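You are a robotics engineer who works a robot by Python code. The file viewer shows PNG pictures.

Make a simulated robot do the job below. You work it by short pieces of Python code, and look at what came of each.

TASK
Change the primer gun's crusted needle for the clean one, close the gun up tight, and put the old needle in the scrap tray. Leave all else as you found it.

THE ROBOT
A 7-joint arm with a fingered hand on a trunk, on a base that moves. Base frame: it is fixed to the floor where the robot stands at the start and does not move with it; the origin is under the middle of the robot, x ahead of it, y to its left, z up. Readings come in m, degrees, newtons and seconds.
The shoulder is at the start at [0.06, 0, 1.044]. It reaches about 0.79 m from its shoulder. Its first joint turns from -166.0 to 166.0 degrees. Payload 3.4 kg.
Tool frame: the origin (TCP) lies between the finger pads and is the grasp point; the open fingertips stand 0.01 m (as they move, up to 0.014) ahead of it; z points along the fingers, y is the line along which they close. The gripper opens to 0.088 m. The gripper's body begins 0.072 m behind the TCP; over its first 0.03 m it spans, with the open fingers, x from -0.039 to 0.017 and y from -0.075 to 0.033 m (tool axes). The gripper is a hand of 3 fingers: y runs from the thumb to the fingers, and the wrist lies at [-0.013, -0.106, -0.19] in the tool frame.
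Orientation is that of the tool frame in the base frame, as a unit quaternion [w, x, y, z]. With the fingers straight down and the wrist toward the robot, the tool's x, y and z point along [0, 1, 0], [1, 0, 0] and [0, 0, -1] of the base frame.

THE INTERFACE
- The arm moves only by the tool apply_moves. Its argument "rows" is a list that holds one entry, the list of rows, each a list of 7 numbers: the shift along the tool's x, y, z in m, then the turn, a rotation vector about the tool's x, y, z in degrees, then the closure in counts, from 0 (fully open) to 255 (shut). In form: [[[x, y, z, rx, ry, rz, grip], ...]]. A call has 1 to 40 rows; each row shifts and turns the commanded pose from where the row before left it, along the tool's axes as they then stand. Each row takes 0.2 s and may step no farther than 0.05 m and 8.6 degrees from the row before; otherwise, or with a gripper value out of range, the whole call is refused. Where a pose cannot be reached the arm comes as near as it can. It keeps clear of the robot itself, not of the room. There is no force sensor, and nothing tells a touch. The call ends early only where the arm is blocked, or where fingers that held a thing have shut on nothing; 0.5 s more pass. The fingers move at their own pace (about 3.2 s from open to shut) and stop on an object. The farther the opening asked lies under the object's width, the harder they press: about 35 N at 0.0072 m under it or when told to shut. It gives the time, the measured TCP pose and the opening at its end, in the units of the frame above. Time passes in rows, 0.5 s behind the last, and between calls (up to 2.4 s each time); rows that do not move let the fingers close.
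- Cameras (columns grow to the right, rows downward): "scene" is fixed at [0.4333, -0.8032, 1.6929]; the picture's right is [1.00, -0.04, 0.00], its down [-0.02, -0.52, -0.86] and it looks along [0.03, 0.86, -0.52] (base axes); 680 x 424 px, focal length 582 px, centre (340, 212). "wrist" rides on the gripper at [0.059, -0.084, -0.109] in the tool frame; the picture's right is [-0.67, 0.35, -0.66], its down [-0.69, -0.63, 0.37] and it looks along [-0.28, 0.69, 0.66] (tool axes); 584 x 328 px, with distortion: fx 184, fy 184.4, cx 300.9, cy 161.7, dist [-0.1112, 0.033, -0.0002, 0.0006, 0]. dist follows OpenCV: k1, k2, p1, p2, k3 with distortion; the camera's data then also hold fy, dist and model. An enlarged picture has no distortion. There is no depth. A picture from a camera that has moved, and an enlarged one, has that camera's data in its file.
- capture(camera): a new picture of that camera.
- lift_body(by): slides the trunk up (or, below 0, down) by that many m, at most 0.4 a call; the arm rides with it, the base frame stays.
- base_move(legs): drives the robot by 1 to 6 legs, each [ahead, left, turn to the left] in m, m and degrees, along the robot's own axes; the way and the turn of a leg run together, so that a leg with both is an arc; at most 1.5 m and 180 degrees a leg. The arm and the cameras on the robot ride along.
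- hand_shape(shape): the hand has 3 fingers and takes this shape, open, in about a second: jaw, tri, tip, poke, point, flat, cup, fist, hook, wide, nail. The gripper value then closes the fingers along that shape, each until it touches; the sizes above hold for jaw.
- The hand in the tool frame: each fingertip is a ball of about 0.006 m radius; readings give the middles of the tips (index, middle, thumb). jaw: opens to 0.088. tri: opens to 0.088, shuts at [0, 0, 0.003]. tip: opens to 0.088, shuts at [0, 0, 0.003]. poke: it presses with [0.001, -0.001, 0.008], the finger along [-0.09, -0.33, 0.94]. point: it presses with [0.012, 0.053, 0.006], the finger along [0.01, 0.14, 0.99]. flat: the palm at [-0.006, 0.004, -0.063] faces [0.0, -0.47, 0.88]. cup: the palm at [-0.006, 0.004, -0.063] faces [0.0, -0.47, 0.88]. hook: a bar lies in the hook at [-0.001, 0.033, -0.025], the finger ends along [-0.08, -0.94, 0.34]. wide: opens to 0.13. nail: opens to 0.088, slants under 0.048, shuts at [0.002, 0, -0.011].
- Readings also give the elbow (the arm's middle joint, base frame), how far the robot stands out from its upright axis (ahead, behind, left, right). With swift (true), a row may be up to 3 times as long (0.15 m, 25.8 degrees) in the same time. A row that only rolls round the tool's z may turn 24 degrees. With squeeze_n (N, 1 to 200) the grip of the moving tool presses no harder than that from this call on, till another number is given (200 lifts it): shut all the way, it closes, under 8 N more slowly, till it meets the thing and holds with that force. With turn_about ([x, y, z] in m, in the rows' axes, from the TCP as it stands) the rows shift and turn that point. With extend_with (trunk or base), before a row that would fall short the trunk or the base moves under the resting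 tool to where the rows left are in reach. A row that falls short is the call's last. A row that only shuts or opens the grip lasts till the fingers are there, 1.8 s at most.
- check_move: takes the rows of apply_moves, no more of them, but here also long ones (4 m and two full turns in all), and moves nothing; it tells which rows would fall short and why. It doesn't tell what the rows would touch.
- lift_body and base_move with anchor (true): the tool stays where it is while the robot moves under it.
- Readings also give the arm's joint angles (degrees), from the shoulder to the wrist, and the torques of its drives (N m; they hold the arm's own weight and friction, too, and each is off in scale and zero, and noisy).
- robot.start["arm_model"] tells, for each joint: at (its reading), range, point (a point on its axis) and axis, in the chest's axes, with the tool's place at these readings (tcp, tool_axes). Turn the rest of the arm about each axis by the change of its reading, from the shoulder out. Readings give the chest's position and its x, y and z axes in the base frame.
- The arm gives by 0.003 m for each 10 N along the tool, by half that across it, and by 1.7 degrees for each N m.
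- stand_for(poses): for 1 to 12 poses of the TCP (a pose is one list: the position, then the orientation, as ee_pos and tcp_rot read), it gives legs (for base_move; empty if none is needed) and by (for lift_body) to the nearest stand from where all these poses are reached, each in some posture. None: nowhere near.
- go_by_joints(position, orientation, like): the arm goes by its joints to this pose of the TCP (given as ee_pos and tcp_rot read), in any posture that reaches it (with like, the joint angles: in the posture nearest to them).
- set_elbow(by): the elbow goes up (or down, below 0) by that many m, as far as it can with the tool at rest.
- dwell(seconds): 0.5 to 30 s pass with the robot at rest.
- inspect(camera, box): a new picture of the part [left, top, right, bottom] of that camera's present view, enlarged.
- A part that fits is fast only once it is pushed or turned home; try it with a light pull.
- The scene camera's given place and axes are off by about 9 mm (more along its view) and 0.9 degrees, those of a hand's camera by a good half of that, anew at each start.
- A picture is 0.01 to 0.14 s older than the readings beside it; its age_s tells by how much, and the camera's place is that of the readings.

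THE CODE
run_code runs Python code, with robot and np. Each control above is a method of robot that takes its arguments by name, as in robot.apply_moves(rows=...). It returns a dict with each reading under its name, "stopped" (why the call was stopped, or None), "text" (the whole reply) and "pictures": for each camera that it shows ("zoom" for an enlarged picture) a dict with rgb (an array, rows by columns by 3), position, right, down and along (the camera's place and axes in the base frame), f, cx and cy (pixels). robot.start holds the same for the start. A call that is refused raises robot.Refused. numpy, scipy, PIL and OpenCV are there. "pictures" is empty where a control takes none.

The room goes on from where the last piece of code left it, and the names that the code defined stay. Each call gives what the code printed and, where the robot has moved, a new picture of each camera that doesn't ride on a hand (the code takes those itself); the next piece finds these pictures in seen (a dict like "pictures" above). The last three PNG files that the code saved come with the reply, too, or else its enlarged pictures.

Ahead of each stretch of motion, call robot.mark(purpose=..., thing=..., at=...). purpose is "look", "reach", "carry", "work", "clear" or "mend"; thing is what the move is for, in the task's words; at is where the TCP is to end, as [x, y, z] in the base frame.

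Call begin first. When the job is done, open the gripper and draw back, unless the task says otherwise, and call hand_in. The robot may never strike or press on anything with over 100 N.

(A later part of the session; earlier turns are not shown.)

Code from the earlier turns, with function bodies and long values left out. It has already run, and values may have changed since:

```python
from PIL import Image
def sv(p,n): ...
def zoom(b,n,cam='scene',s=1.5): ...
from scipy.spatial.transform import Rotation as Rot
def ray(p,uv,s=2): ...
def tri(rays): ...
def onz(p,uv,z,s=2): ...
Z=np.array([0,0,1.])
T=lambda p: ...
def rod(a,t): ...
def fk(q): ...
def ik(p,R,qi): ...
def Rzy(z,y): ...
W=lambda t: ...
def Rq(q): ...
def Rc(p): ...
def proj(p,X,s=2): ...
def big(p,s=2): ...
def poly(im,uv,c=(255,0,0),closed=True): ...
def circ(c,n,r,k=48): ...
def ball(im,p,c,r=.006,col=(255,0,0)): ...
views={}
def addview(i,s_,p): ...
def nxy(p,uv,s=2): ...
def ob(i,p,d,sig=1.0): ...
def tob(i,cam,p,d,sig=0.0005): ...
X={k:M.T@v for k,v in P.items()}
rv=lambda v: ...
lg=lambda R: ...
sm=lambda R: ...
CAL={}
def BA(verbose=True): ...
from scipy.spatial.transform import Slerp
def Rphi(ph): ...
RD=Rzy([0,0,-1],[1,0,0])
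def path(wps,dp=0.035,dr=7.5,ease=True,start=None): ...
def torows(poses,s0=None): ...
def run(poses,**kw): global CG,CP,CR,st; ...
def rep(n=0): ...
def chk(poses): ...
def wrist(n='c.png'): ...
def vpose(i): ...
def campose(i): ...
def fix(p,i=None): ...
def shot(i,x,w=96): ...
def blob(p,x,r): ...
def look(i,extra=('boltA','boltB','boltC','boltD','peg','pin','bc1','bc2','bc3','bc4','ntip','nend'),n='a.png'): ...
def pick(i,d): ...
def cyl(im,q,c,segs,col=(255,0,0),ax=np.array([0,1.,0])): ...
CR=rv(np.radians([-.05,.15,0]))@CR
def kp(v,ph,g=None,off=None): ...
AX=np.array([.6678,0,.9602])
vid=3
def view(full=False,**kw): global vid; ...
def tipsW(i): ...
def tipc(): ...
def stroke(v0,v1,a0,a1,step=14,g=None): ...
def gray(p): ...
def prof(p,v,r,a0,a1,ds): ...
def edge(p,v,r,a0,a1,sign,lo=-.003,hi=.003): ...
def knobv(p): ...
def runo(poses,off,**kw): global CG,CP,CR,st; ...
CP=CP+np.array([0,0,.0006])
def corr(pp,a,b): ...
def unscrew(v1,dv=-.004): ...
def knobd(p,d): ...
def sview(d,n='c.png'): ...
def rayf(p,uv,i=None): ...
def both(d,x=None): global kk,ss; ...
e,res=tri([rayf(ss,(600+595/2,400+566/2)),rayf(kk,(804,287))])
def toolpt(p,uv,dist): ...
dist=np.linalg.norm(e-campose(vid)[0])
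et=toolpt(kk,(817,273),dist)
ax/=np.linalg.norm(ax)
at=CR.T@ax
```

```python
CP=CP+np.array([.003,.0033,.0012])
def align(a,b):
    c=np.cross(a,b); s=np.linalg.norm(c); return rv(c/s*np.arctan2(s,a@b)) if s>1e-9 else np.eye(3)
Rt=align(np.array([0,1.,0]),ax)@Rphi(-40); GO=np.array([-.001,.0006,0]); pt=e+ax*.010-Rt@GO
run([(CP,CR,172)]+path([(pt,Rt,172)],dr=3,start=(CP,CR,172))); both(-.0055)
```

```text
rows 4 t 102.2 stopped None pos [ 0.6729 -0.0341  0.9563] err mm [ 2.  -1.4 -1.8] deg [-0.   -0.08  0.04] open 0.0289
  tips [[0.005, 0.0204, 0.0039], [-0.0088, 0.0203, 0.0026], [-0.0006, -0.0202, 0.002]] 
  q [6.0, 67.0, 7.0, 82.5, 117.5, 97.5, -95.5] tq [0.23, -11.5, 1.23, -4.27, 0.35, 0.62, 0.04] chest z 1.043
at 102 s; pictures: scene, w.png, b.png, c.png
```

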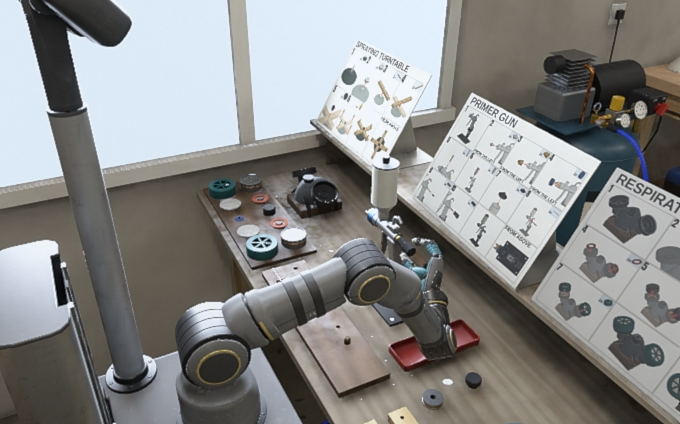

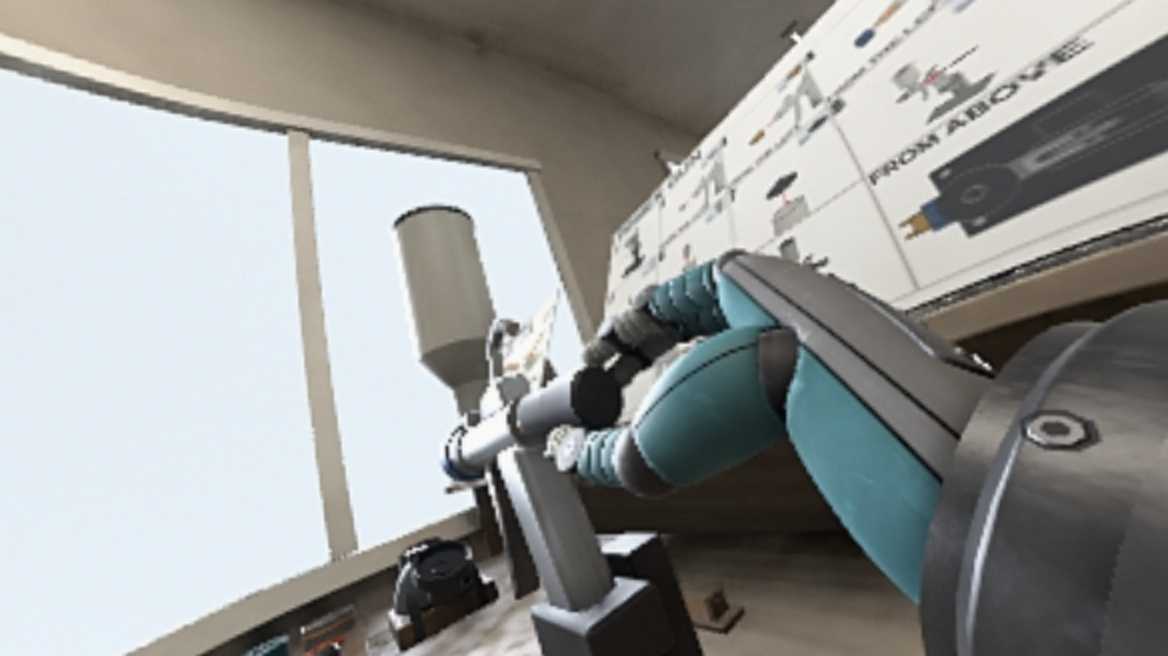

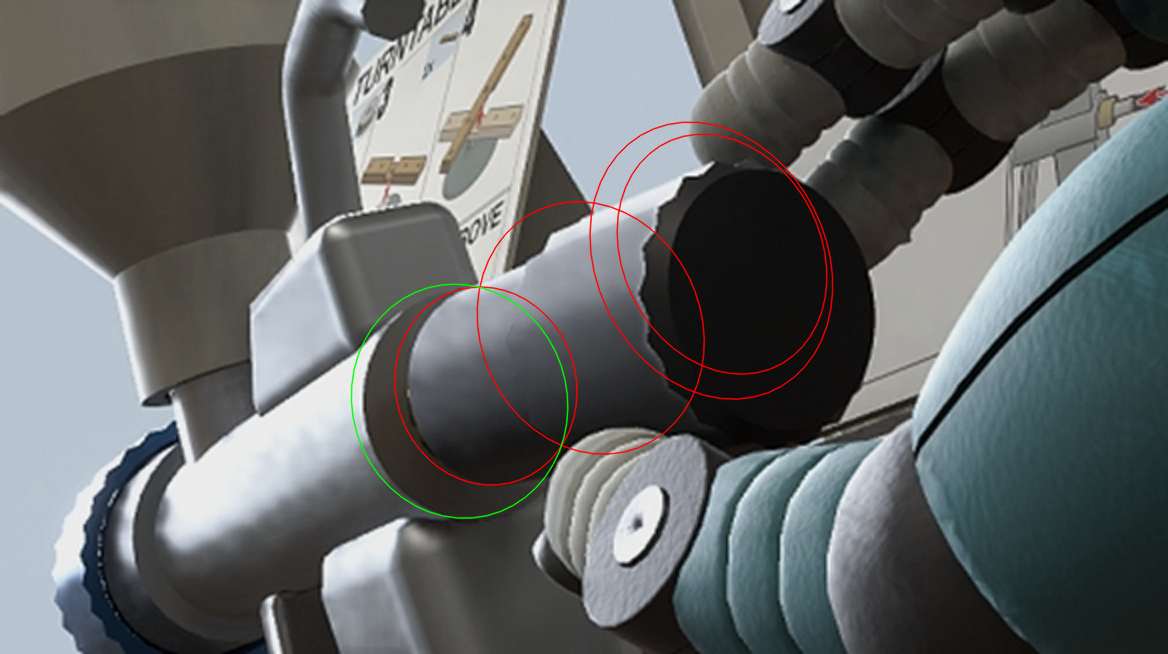

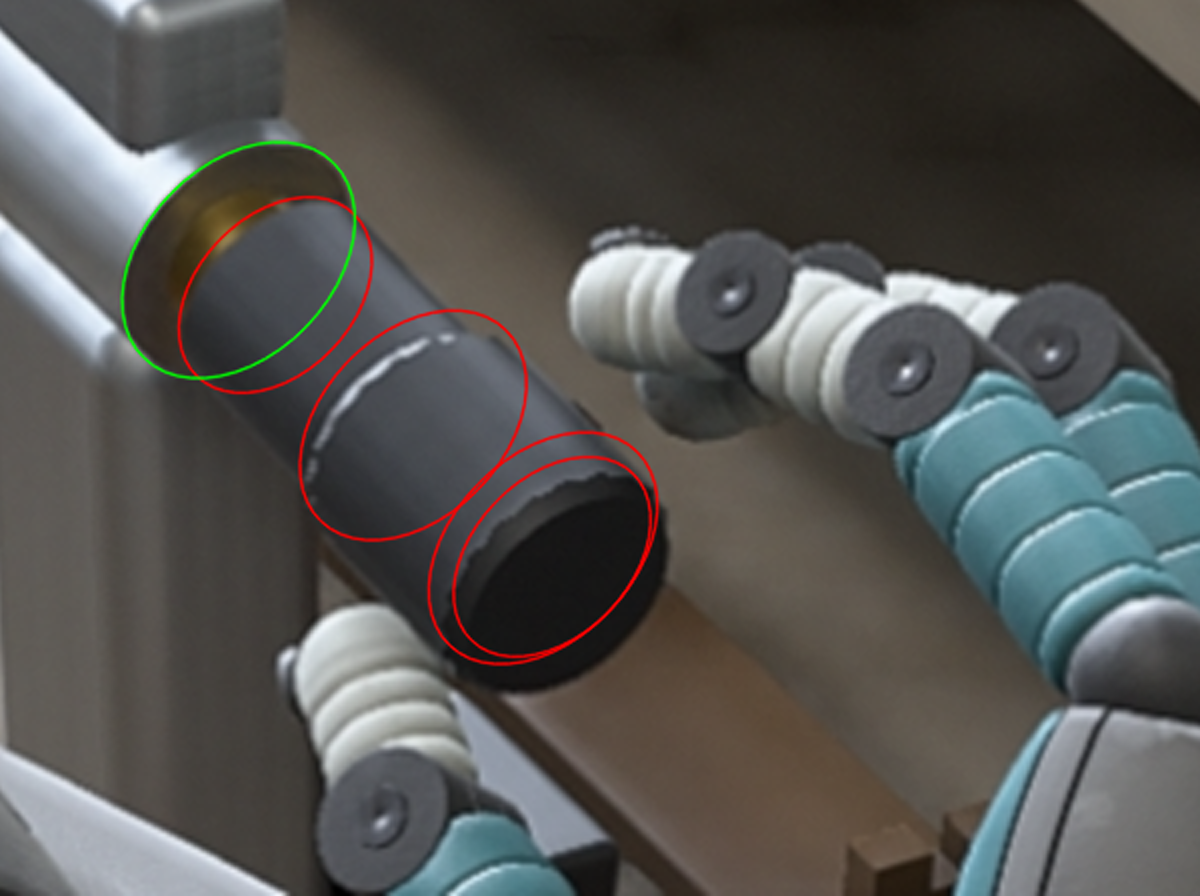

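```python
e,res=tri([rayf(ss,(600+562/2,400+590/2)),rayf(kk,(760,300))]); print(e,e-AX,res)
dist=np.linalg.norm(e-campose(vid)[0]); et=toolpt(kk,(772,298),dist); print('rear in tool',et,'TCP err',e-CR@et-CP)
CP=CP+.7*(e-CR@et-CP)
MO=AX+[0,.0035,-.0005]; ax=MO-e; ax/=np.linalg.norm(ax); print(ax)
Ra=align(np.array([0,1.,0]),ax)
pp=path([(e+ax*.010-Ra@Rphi(-30)@GO,Ra@Rphi(-30),150),(e+ax*.010-Ra@Rphi(-10)@GO,Ra@Rphi(-10),150)],dr=6)
pp=[(p,R,150) for p,R,g in pp]
run(pp); both(-.0055)
```

```text
[ 0.6699 -0.0425  0.9554] [ 0.0021 -0.0425 -0.0048] [np.float64(0.00011643552987566564), np.float64(0.00011643552987556373)]
rear in tool [ 0.0017 -0.0027 -0.0089] TCP err [ 0.001  -0.0007 -0.0016]
[-0.0443  0.9947  0.0927]
rows 7 t 104.4 stopped None pos [ 0.6697 -0.0314  0.9565] err mm [ 1.1  1.3 -0.7] deg [-0.15 -0.06  0.08] open 0.036
  tips [[0.0049, 0.0243, 0.0044], [-0.009, 0.0236, 0.0035], [-0.0002, -0.0259, 0.0011]] 
  q [7.9, 53.6, 8.5, 100.9, 120.7, 81.0, -76.6] tq [0.23, -11.43, 0.93, -3.35, 0.27, 0.66, 0.01] chest z 1.043
at 104 s; pictures: scene, w.png, b.png, c.png
```

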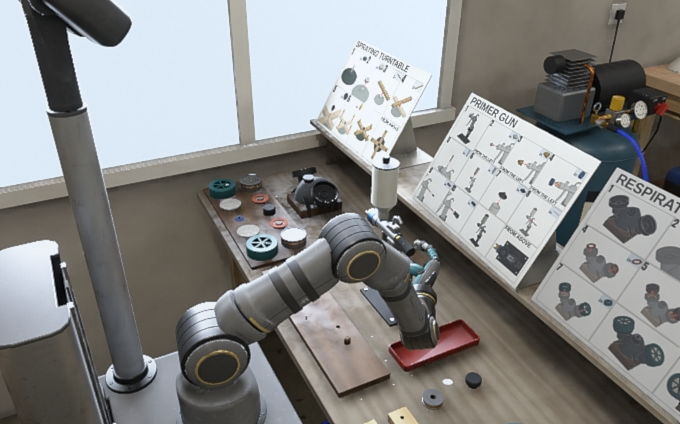

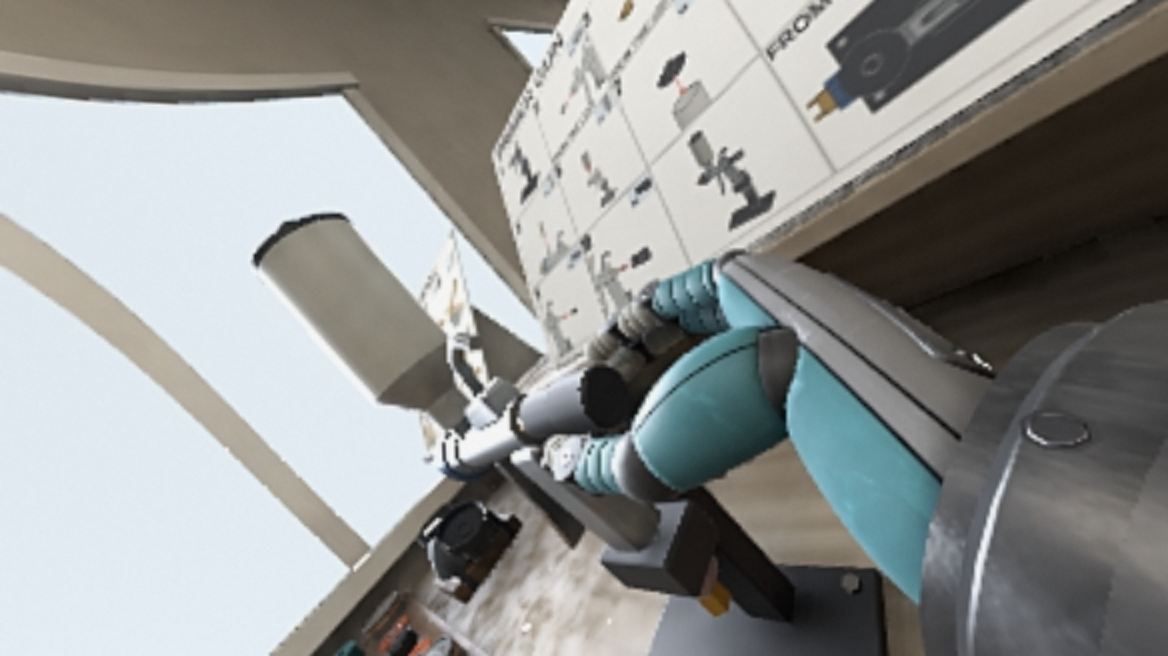

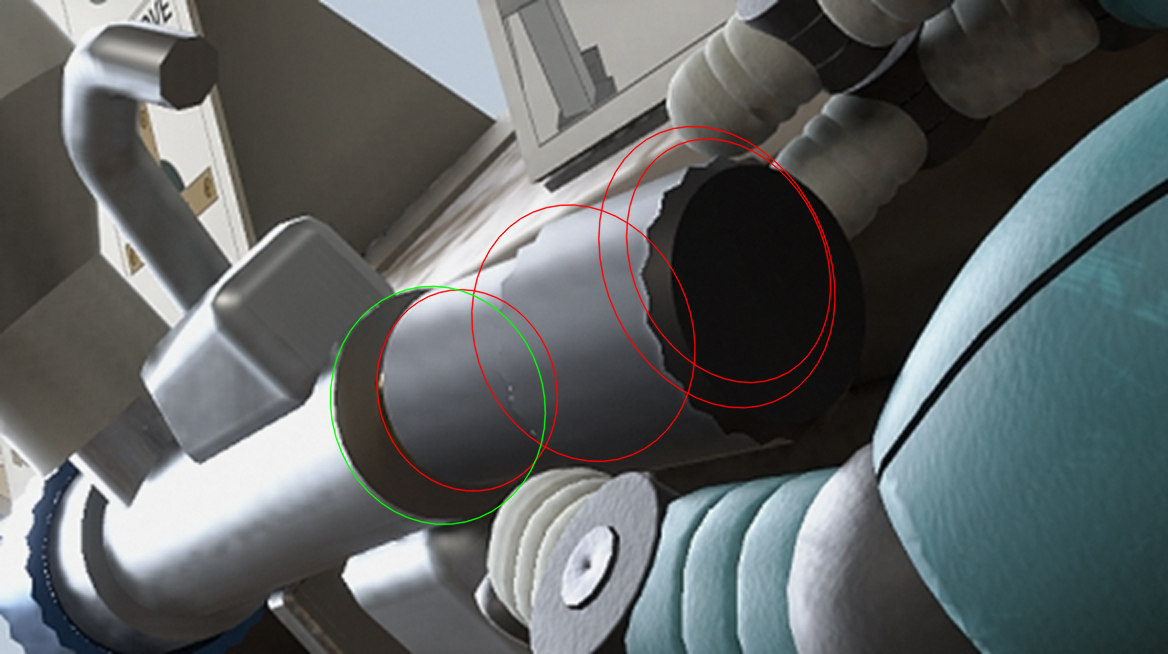

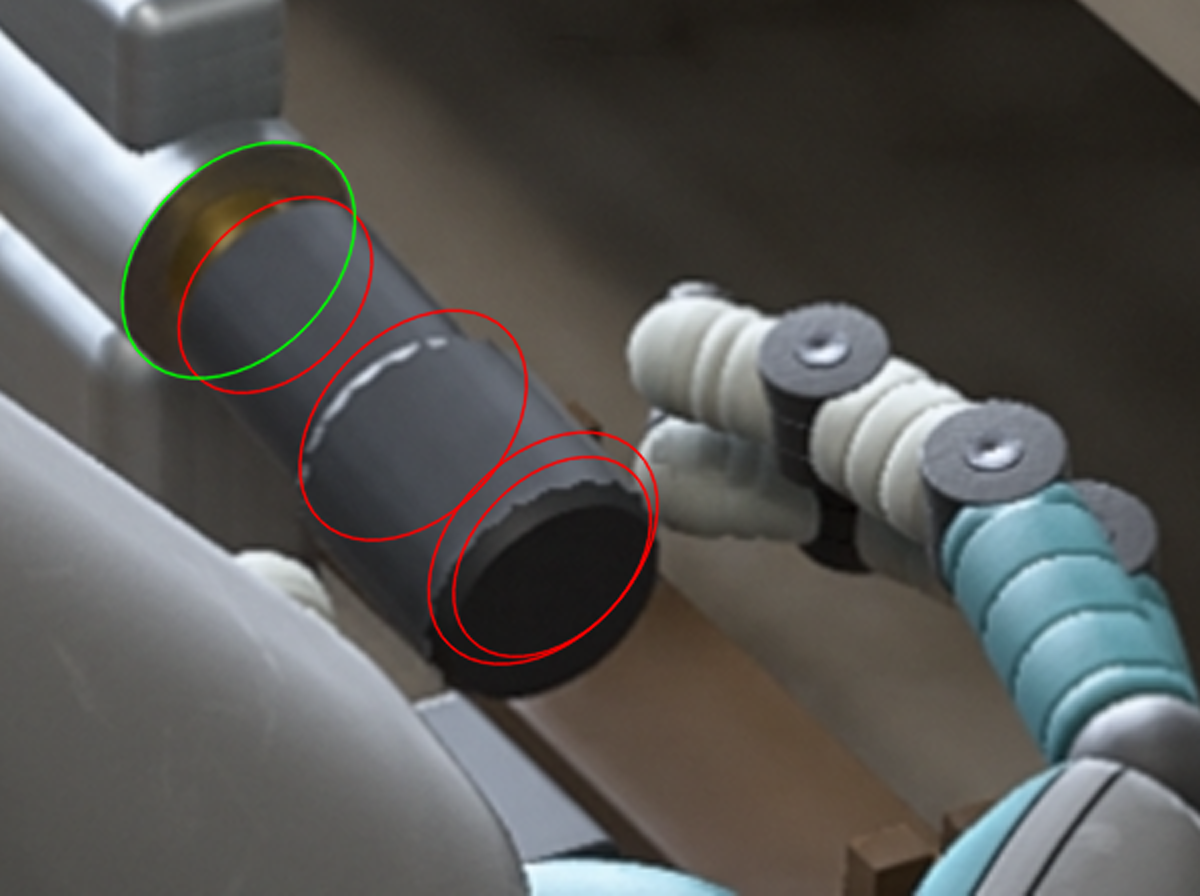

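```python
e,res=tri([rayf(ss,(600+553/2,400+600/2)),rayf(kk,(765,293))]); print(e,e-AX,res)
dist=np.linalg.norm(e-campose(vid)[0]); et=toolpt(kk,(770,293),dist); print('rear in tool',et,'TCP err',e-CR@et-CP)
ax=MO-e; ax/=np.linalg.norm(ax); at=CR.T@ax; gt=et+at*(.003-et[2])/at[2]; print(at,gt)
robot.mark(purpose='reach',thing="primer gun's rear knob",at=W(CP).tolist())
dd=np.r_[(gt-GO)[:2],0]; print(dd)
if np.linalg.norm(dd)<.0025:
    CP=e-CR@et
    p1=CP+CR@dd*.7
    run([(p1,CR,165),(p1,CR,255),(p1,CR,255),(p1,CR,255)],squeeze_n=6); print(tipc()); both(-.0055)
```

```text
[ 0.6673 -0.0442  0.9562] [-0.0005 -0.0442 -0.004 ] [np.float64(0.0002609755518262123), np.float64(0.00026097555182624284)]
rear in tool [ 0.0011 -0.0028 -0.0127] TCP err [ 0.0011  0.0013 -0.0004]
[-0.0292  0.0503  0.9983] [ 0.0007 -0.002   0.003 ]
[ 0.0017 -0.0026  0.    ]
at 104 s; pictures: none, as the robot has not moved
```

```python
def onv(p,uv,v,i=None,k=1):
    o,d=rayf(p,uv,i); return o+d*(v-o[k])/d[k]
e=onv(ss,(600+553/2,400+600/2),-.0432); print(e-AX)
CP=CP+np.array([.0011,.0013,-.0005])
ax=MO-e; ax/=np.linalg.norm(ax); Ra=align(np.array([0,1.,0]),ax); Rt=Ra@Rphi(-10); p1=e+ax*.011-Rt@GO; print(p1-CP)
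run([(p1,Rt,160),(p1,Rt,160),(p1,Rt,255),(p1,Rt,255),(p1,Rt,255)],squeeze_n=6); print(tipc()); both(-.0055)
```

```text
[ 0.0005 -0.0432 -0.005 ]
[-0.0023 -0.0009  0.0004]
rows 5 t 106.8 stopped None pos [ 0.6685 -0.0332  0.9557] err mm [ 1.  -0.8 -1.4] deg [-0.32  0.03  0.17] open 0.0179
  tips [[0.0045, 0.014, 0.0038], [-0.0086, 0.0129, 0.0034], [0.0, -0.0182, 0.0022]] 
  q [8.0, 52.6, 9.0, 103.2, 122.8, 80.8, -78.4] tq [-0.51, -10.21, 1.26, -2.98, -0.07, 0.58, -0.04] chest z 1.043
(array([-0.0008, -0.0017]), np.float64(0.01654181531165259))
at 107 s; pictures: scene, w.png, b.png, c.png
```

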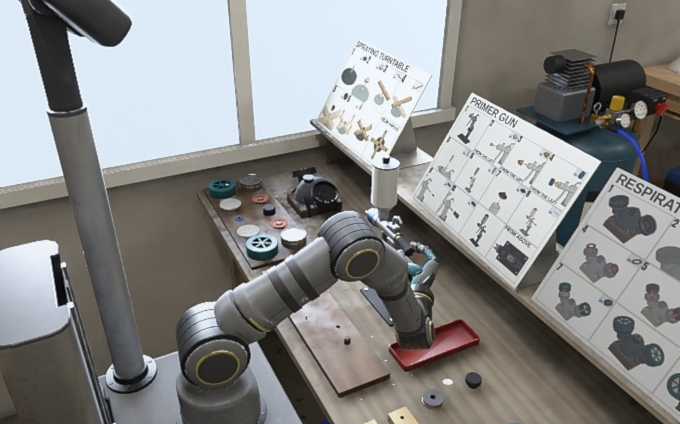

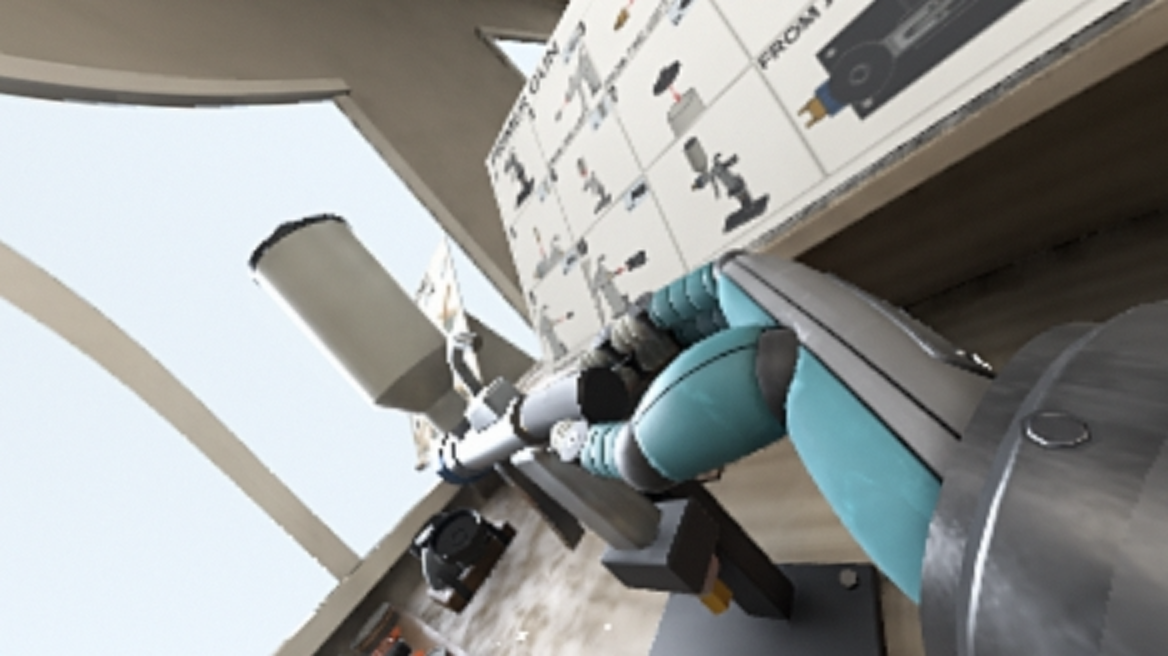

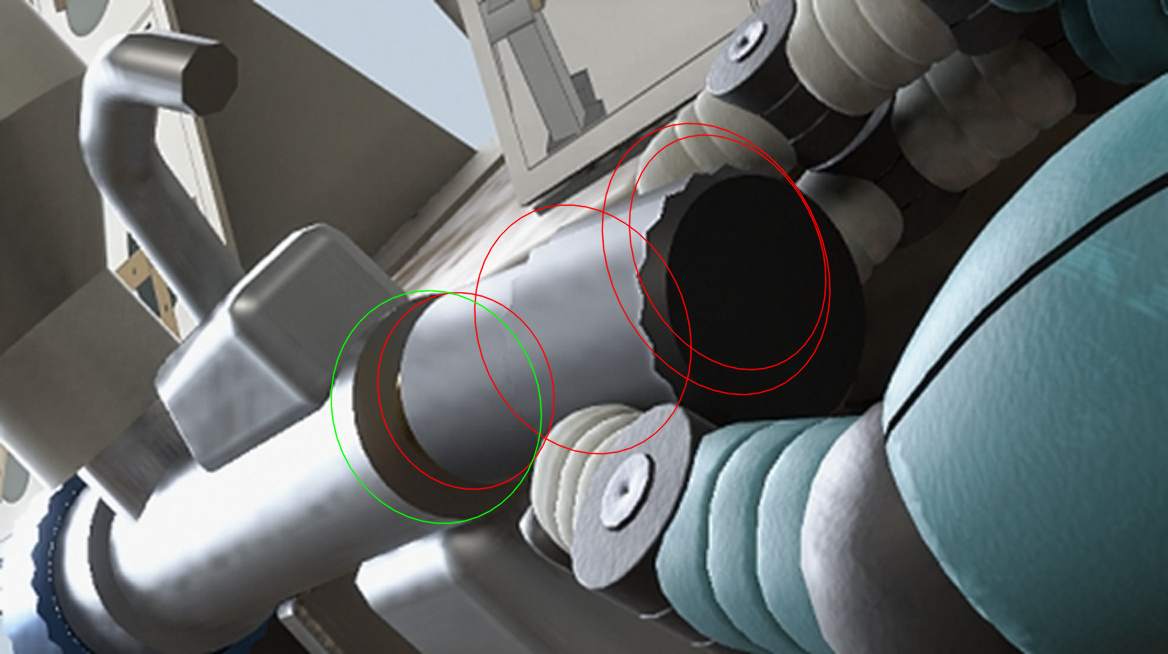

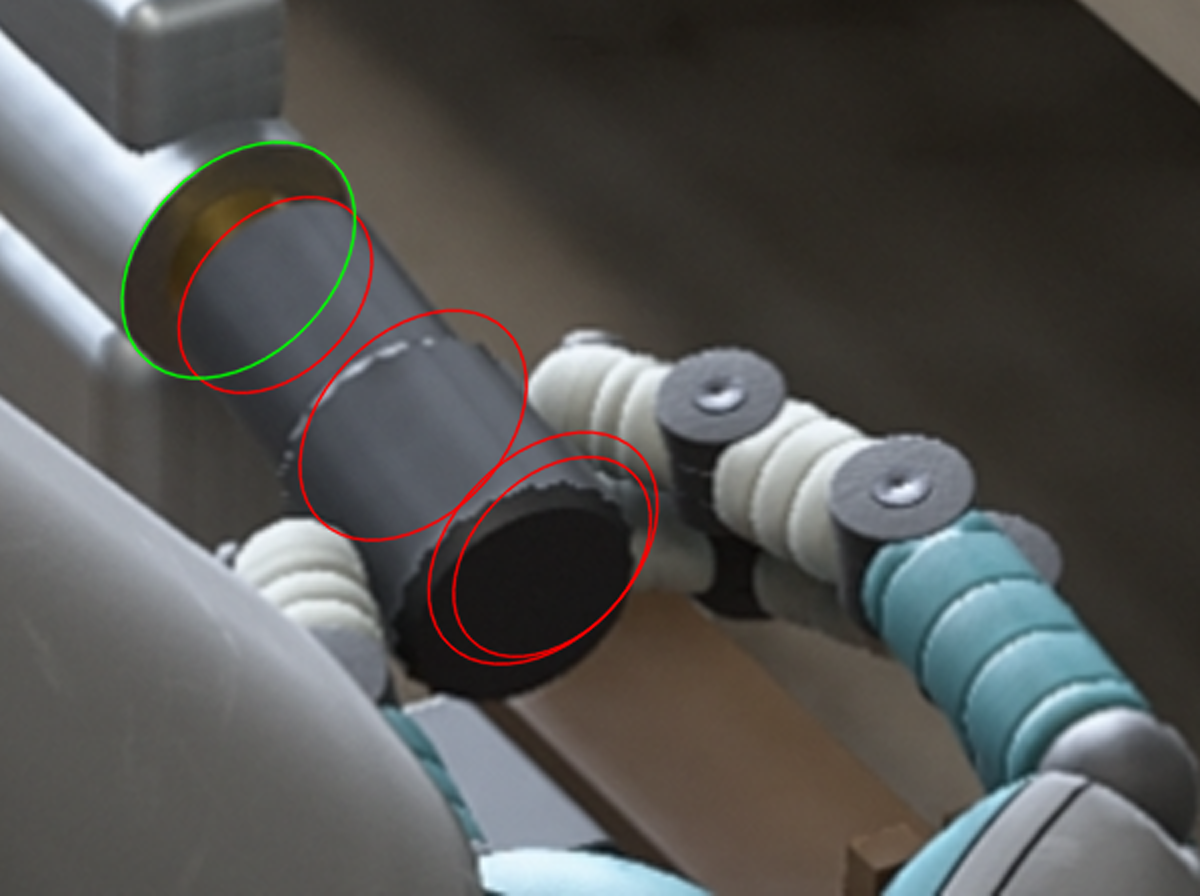

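```python
def vpose(i):
    if i in CAL['v']: return CAL['v'][i]
    v=views[i]; R2=v['cR']@CAL['nR'].T; R=rv(lg(R2@v['R'].T)/2)@v['R']
    return (v['p']+v['cp']-R@CAL['np'])/2,R
print(vpose(vid)[0]-CP)
e=onv(ss,(600+524/2,400+604/2),-.0425); print(e-AX)
ax=MO-e; ax/=np.linalg.norm(ax); Rb=align(ax,np.array([0,1.,0]))
p1=AX+[0,.0035,0]+Rb@(CP-MO); R1=Rb@CR
robot.mark(purpose='work',thing="primer gun's rear knob (draw off)",at=W(p1+[0,-.055,0]).tolist())
pp=path([(p1,R1,None)],dr=2.5); pp+=path([(p1+[0,-.01,0],None,None)],dp=.004,start=pp[-1])
run(pp); print(tipc()); both(-.015)
```

```text
[ 0.0002 -0.0005 -0.0008]
[-0.0021 -0.0425 -0.0051]
rows 6 t 108.5 stopped None pos [ 0.668  -0.0426  0.9613] err mm [-1.1 -0.2  0.1] deg [0.18 0.2  0.07] open 0.0173
  tips [[0.006, 0.0141, 0.0042], [-0.0086, 0.0129, 0.0034], [-0.002, -0.018, 0.0027]] 
  q [8.1, 49.4, 6.3, 102.5, 117.3, 78.0, -75.3] tq [0.35, -10.28, 0.57, -4.29, 0.28, 0.8, 0.0] chest z 1.043
(array([-0.0001, -0.0014]), np.float64(0.01667827760881886))
at 108 s; pictures: scene, w.png, b.png, c.png
```

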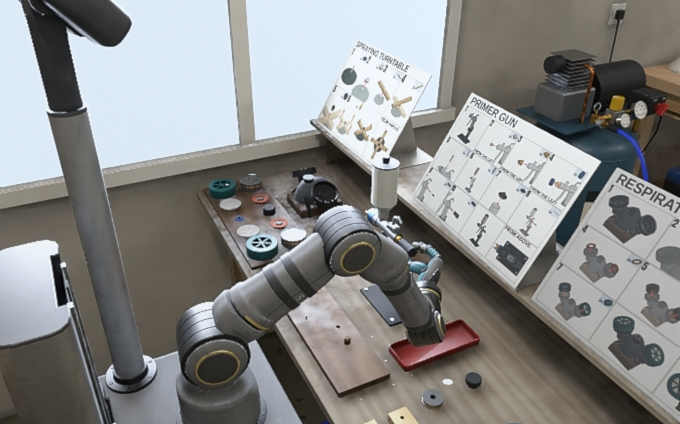

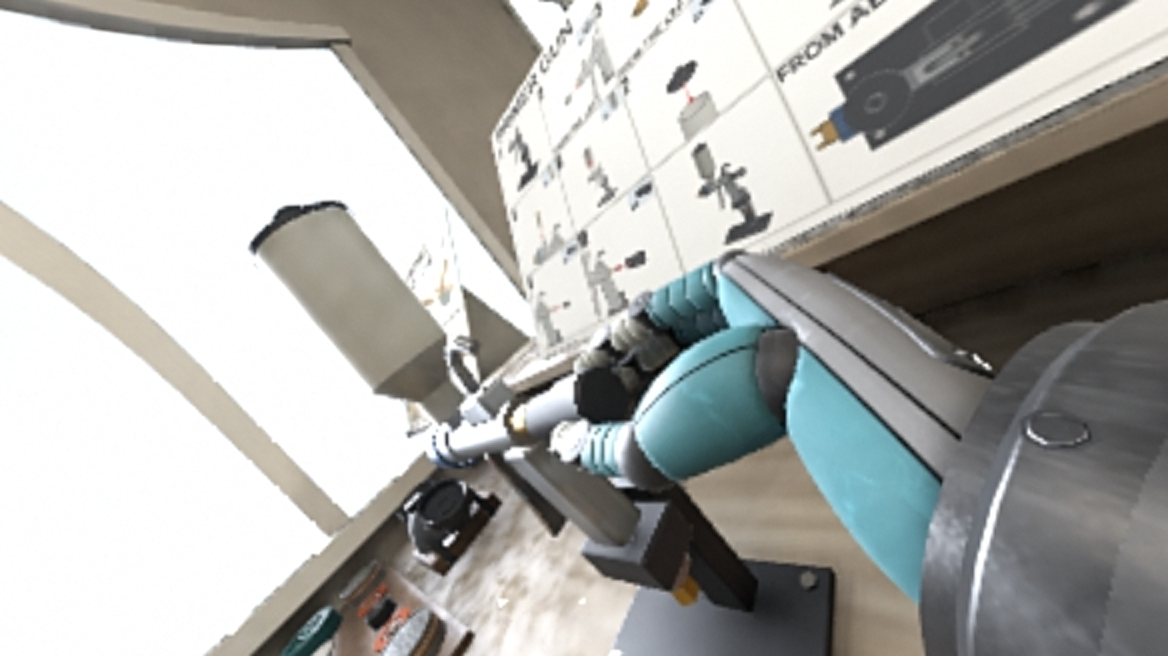

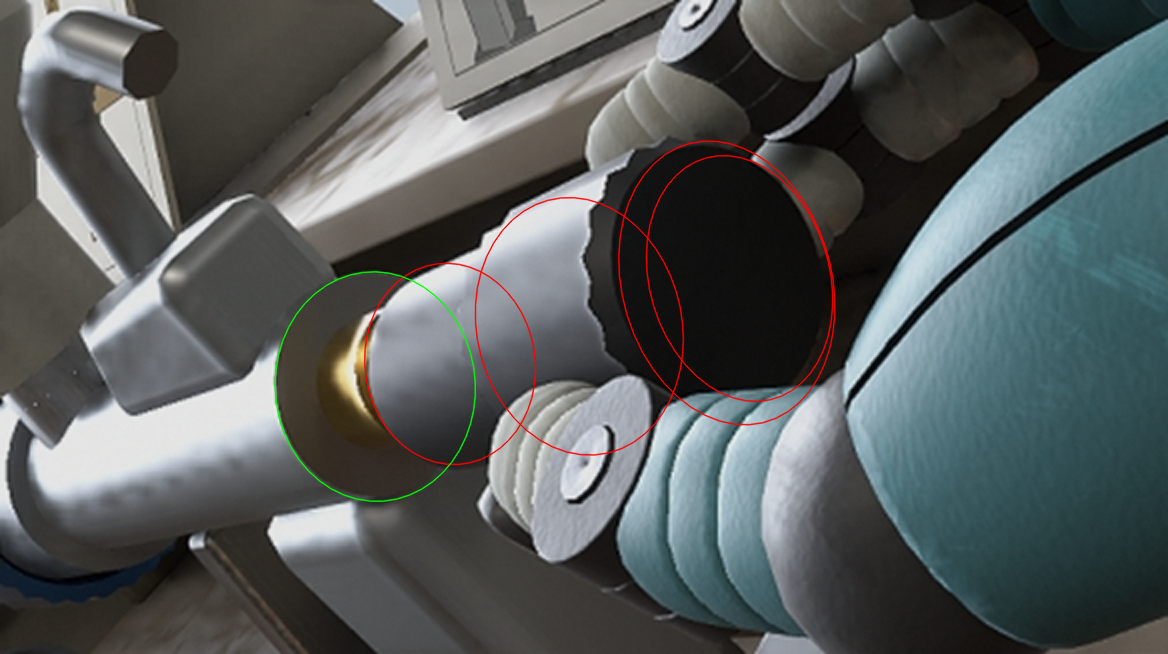

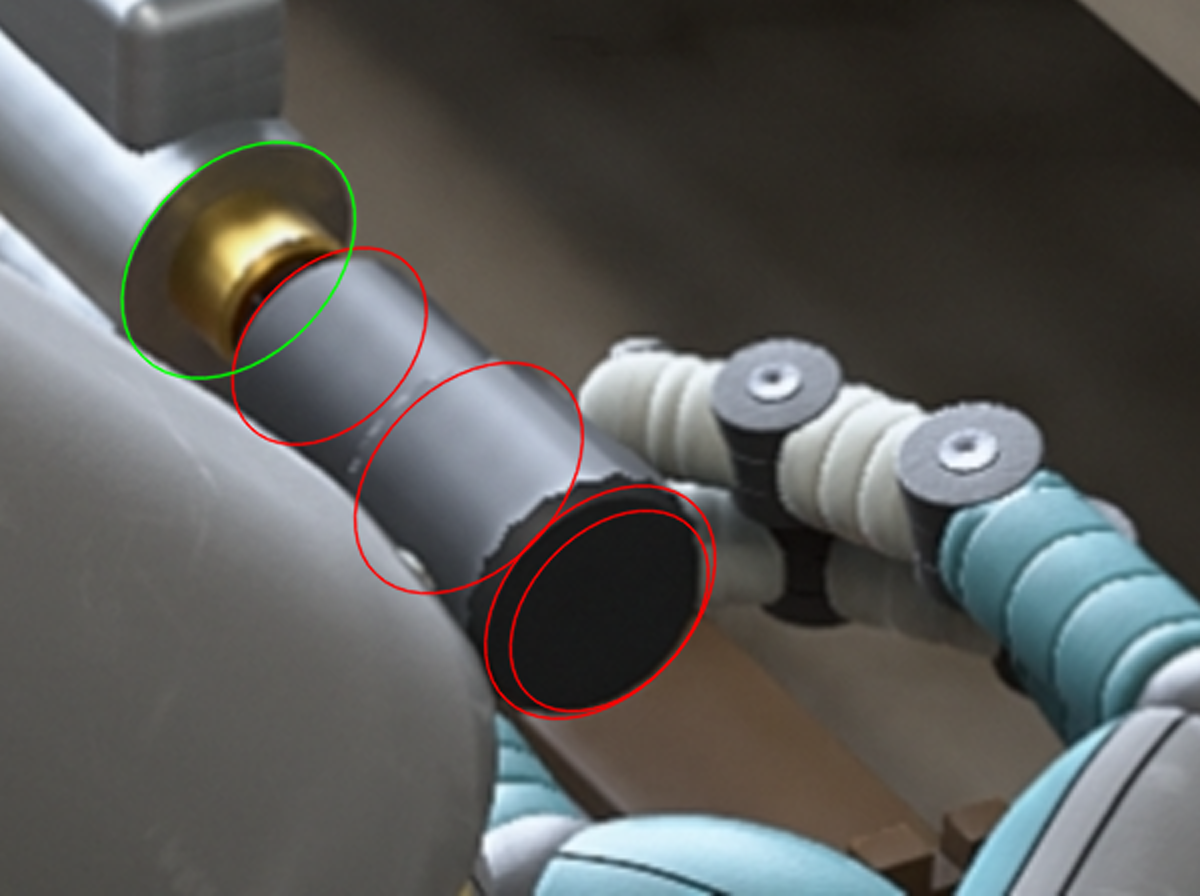

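```python
run(path([(CP+[0,-.052,.0005],None,None)],dp=.007)); print(tipc()); both(-.067)
g1=shot(vid,AX+[0,-.01,0],96); vg1=vid; Image.fromarray(big(g1)).save('a.png'); sg1=ss
```

```text
rows 8 t 110.4 stopped None pos [ 0.6677 -0.0953  0.9614] err mm [-1.4 -0.9 -0.3] deg [0.18 0.2  0.07] open 0.0173
  tips [[0.0061, 0.014, 0.0039], [-0.0086, 0.0129, 0.0034], [-0.0008, -0.018, 0.0026]] 
  q [12.9, 49.9, 3.2, 101.0, 111.9, 82.3, -71.9] tq [0.56, -10.49, 0.51, -4.27, 0.32, 0.76, 0.05] chest z 1.043
(array([-0.0001, -0.0014]), np.float64(0.016614510423079897))
at 110 s; pictures: scene, b.png, c.png, a.png
```

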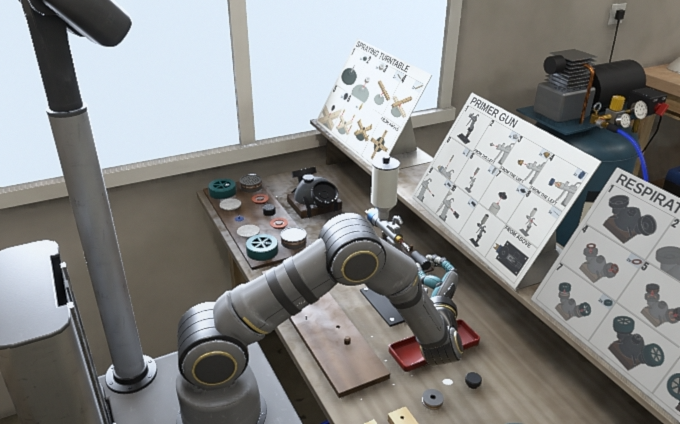

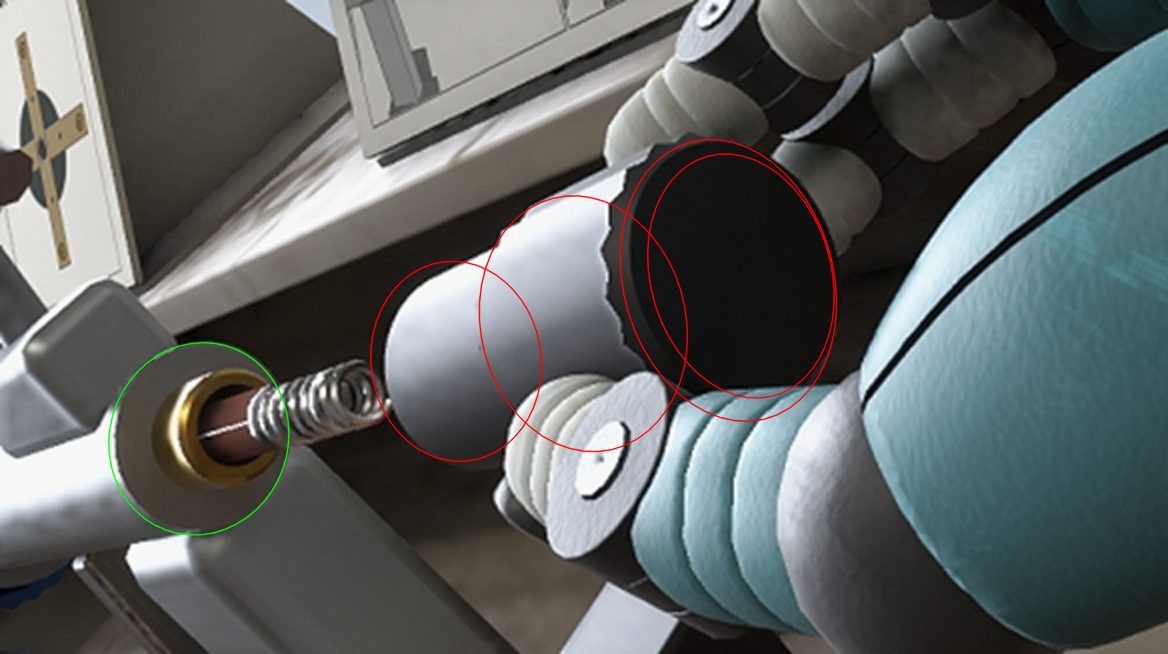

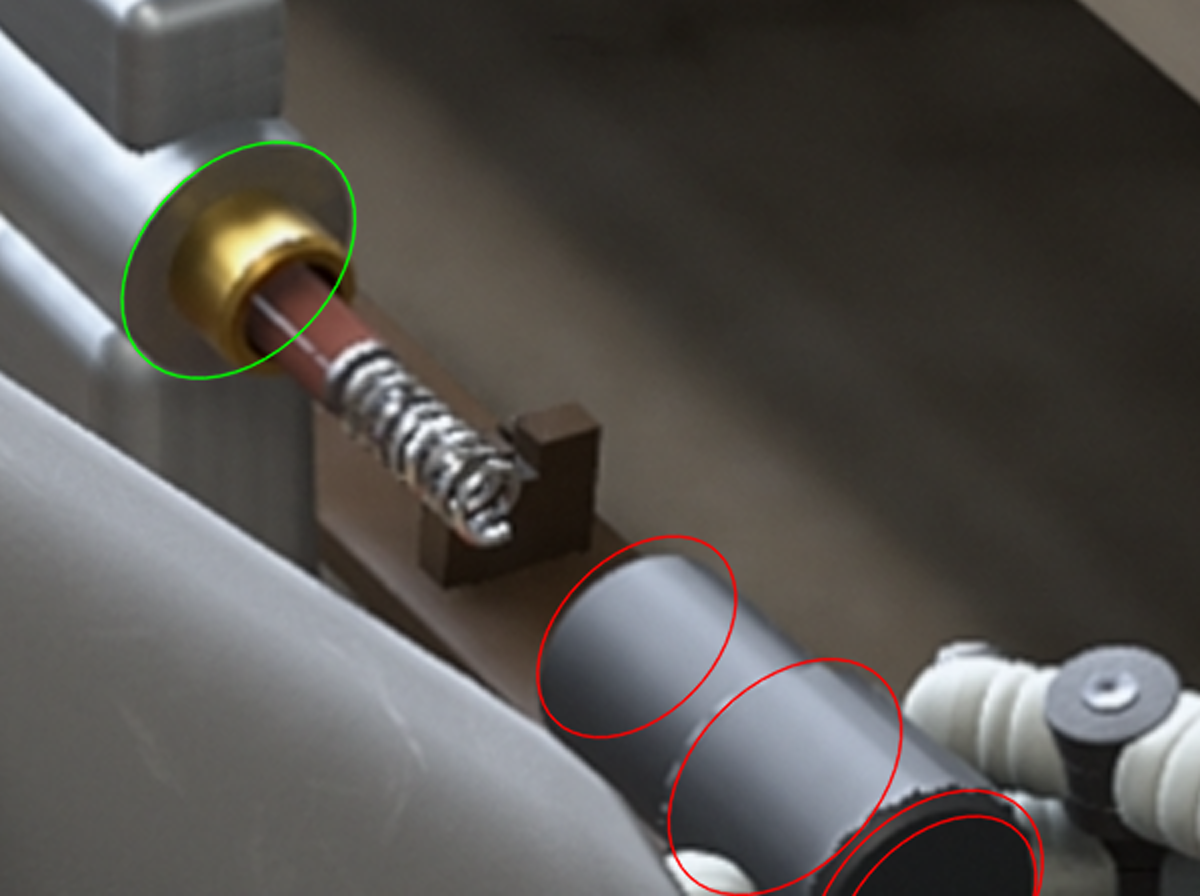

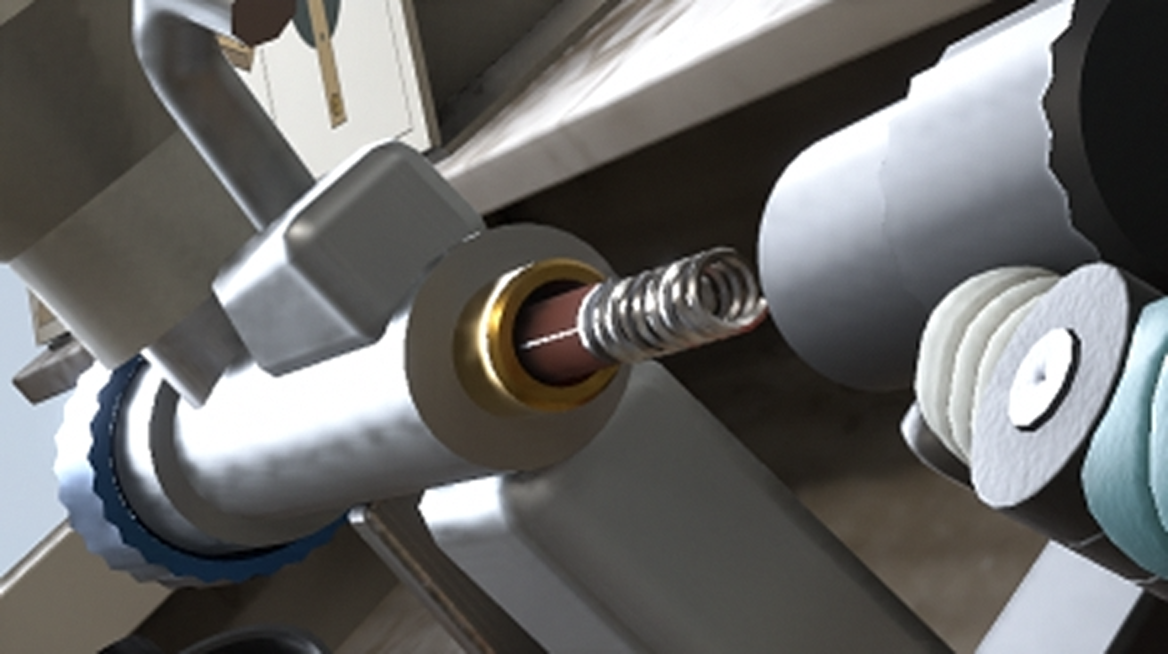

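```python
p,R=vpose(vid); print(p-CP); CP=CP+.6*(p-CP)
Krear=R.T@(AX+[-.001,-.1047,.0008]-p); Kmouth=R.T@(AX+[0,-.0572,-.002]-p); Kax=(Kmouth-Krear)/np.linalg.norm(Kmouth-Krear); print(Krear,Kmouth,Kax)
Rp=align(RD@Kax,-Z)@RD
tp=X['peg']+[0,0,.012]-Rp@Kmouth; print(tp)
pp=path([([.59,-.10,.945],Slerp([0,1],Rot.from_matrix([CR,Rp]))(.55).as_matrix(),None),(tp+[0,0,.03],Rp,None),(tp,Rp,None)],dp=.025,dr=6.5)
chk(pp)
robot.mark(purpose='carry',thing="primer gun's rear knob (to its peg)",at=W(tp-[0,0,.027]).tolist())
run(pp); print(tipc())
view(True); ka=shot(vid,X['peg']+[0,0,.025],130); sa=shot('S',X['peg']+[0,0,.025],112)
Image.fromarray(big(ka)).save('b.png'); Image.fromarray(big(sa)).save('c.png')
```

```text
[-0.0008 -0.0009 -0.0008]
[ 0.0004 -0.002  -0.0093] [-0.0029  0.0013  0.0381] [-0.071   0.0677  0.9952]
[ 0.5039 -0.063   0.8417]
every row is in reach
fingertips at the last pose, as now bent (base frame): [[0.495, 0.163, 0.838], [0.5, 0.149, 0.838], [0.468, 0.144, 0.841]]
rows 15 t 114.9 stopped None pos [ 0.5041 -0.063   0.8419] err mm [0.2 0.1 0.2] deg [-0.06  0.06 -0.07] open 0.0173
  tips [[0.0047, 0.0139, 0.0041], [-0.0086, 0.0129, 0.0034], [-0.0008, -0.018, 0.0026]] 
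  q [-103.6, 44.6, -77.6, 139.4, 99.6, 24.1, -49.1] tq [0.31, -4.54, -3.19, -3.37, 0.28, -0.14, 0.05] chest z 1.0438
(array([-0.0008, -0.0016]), np.float64(0.0164283473804186))
at 115 s; pictures: scene, a.png, b.png, c.png
```

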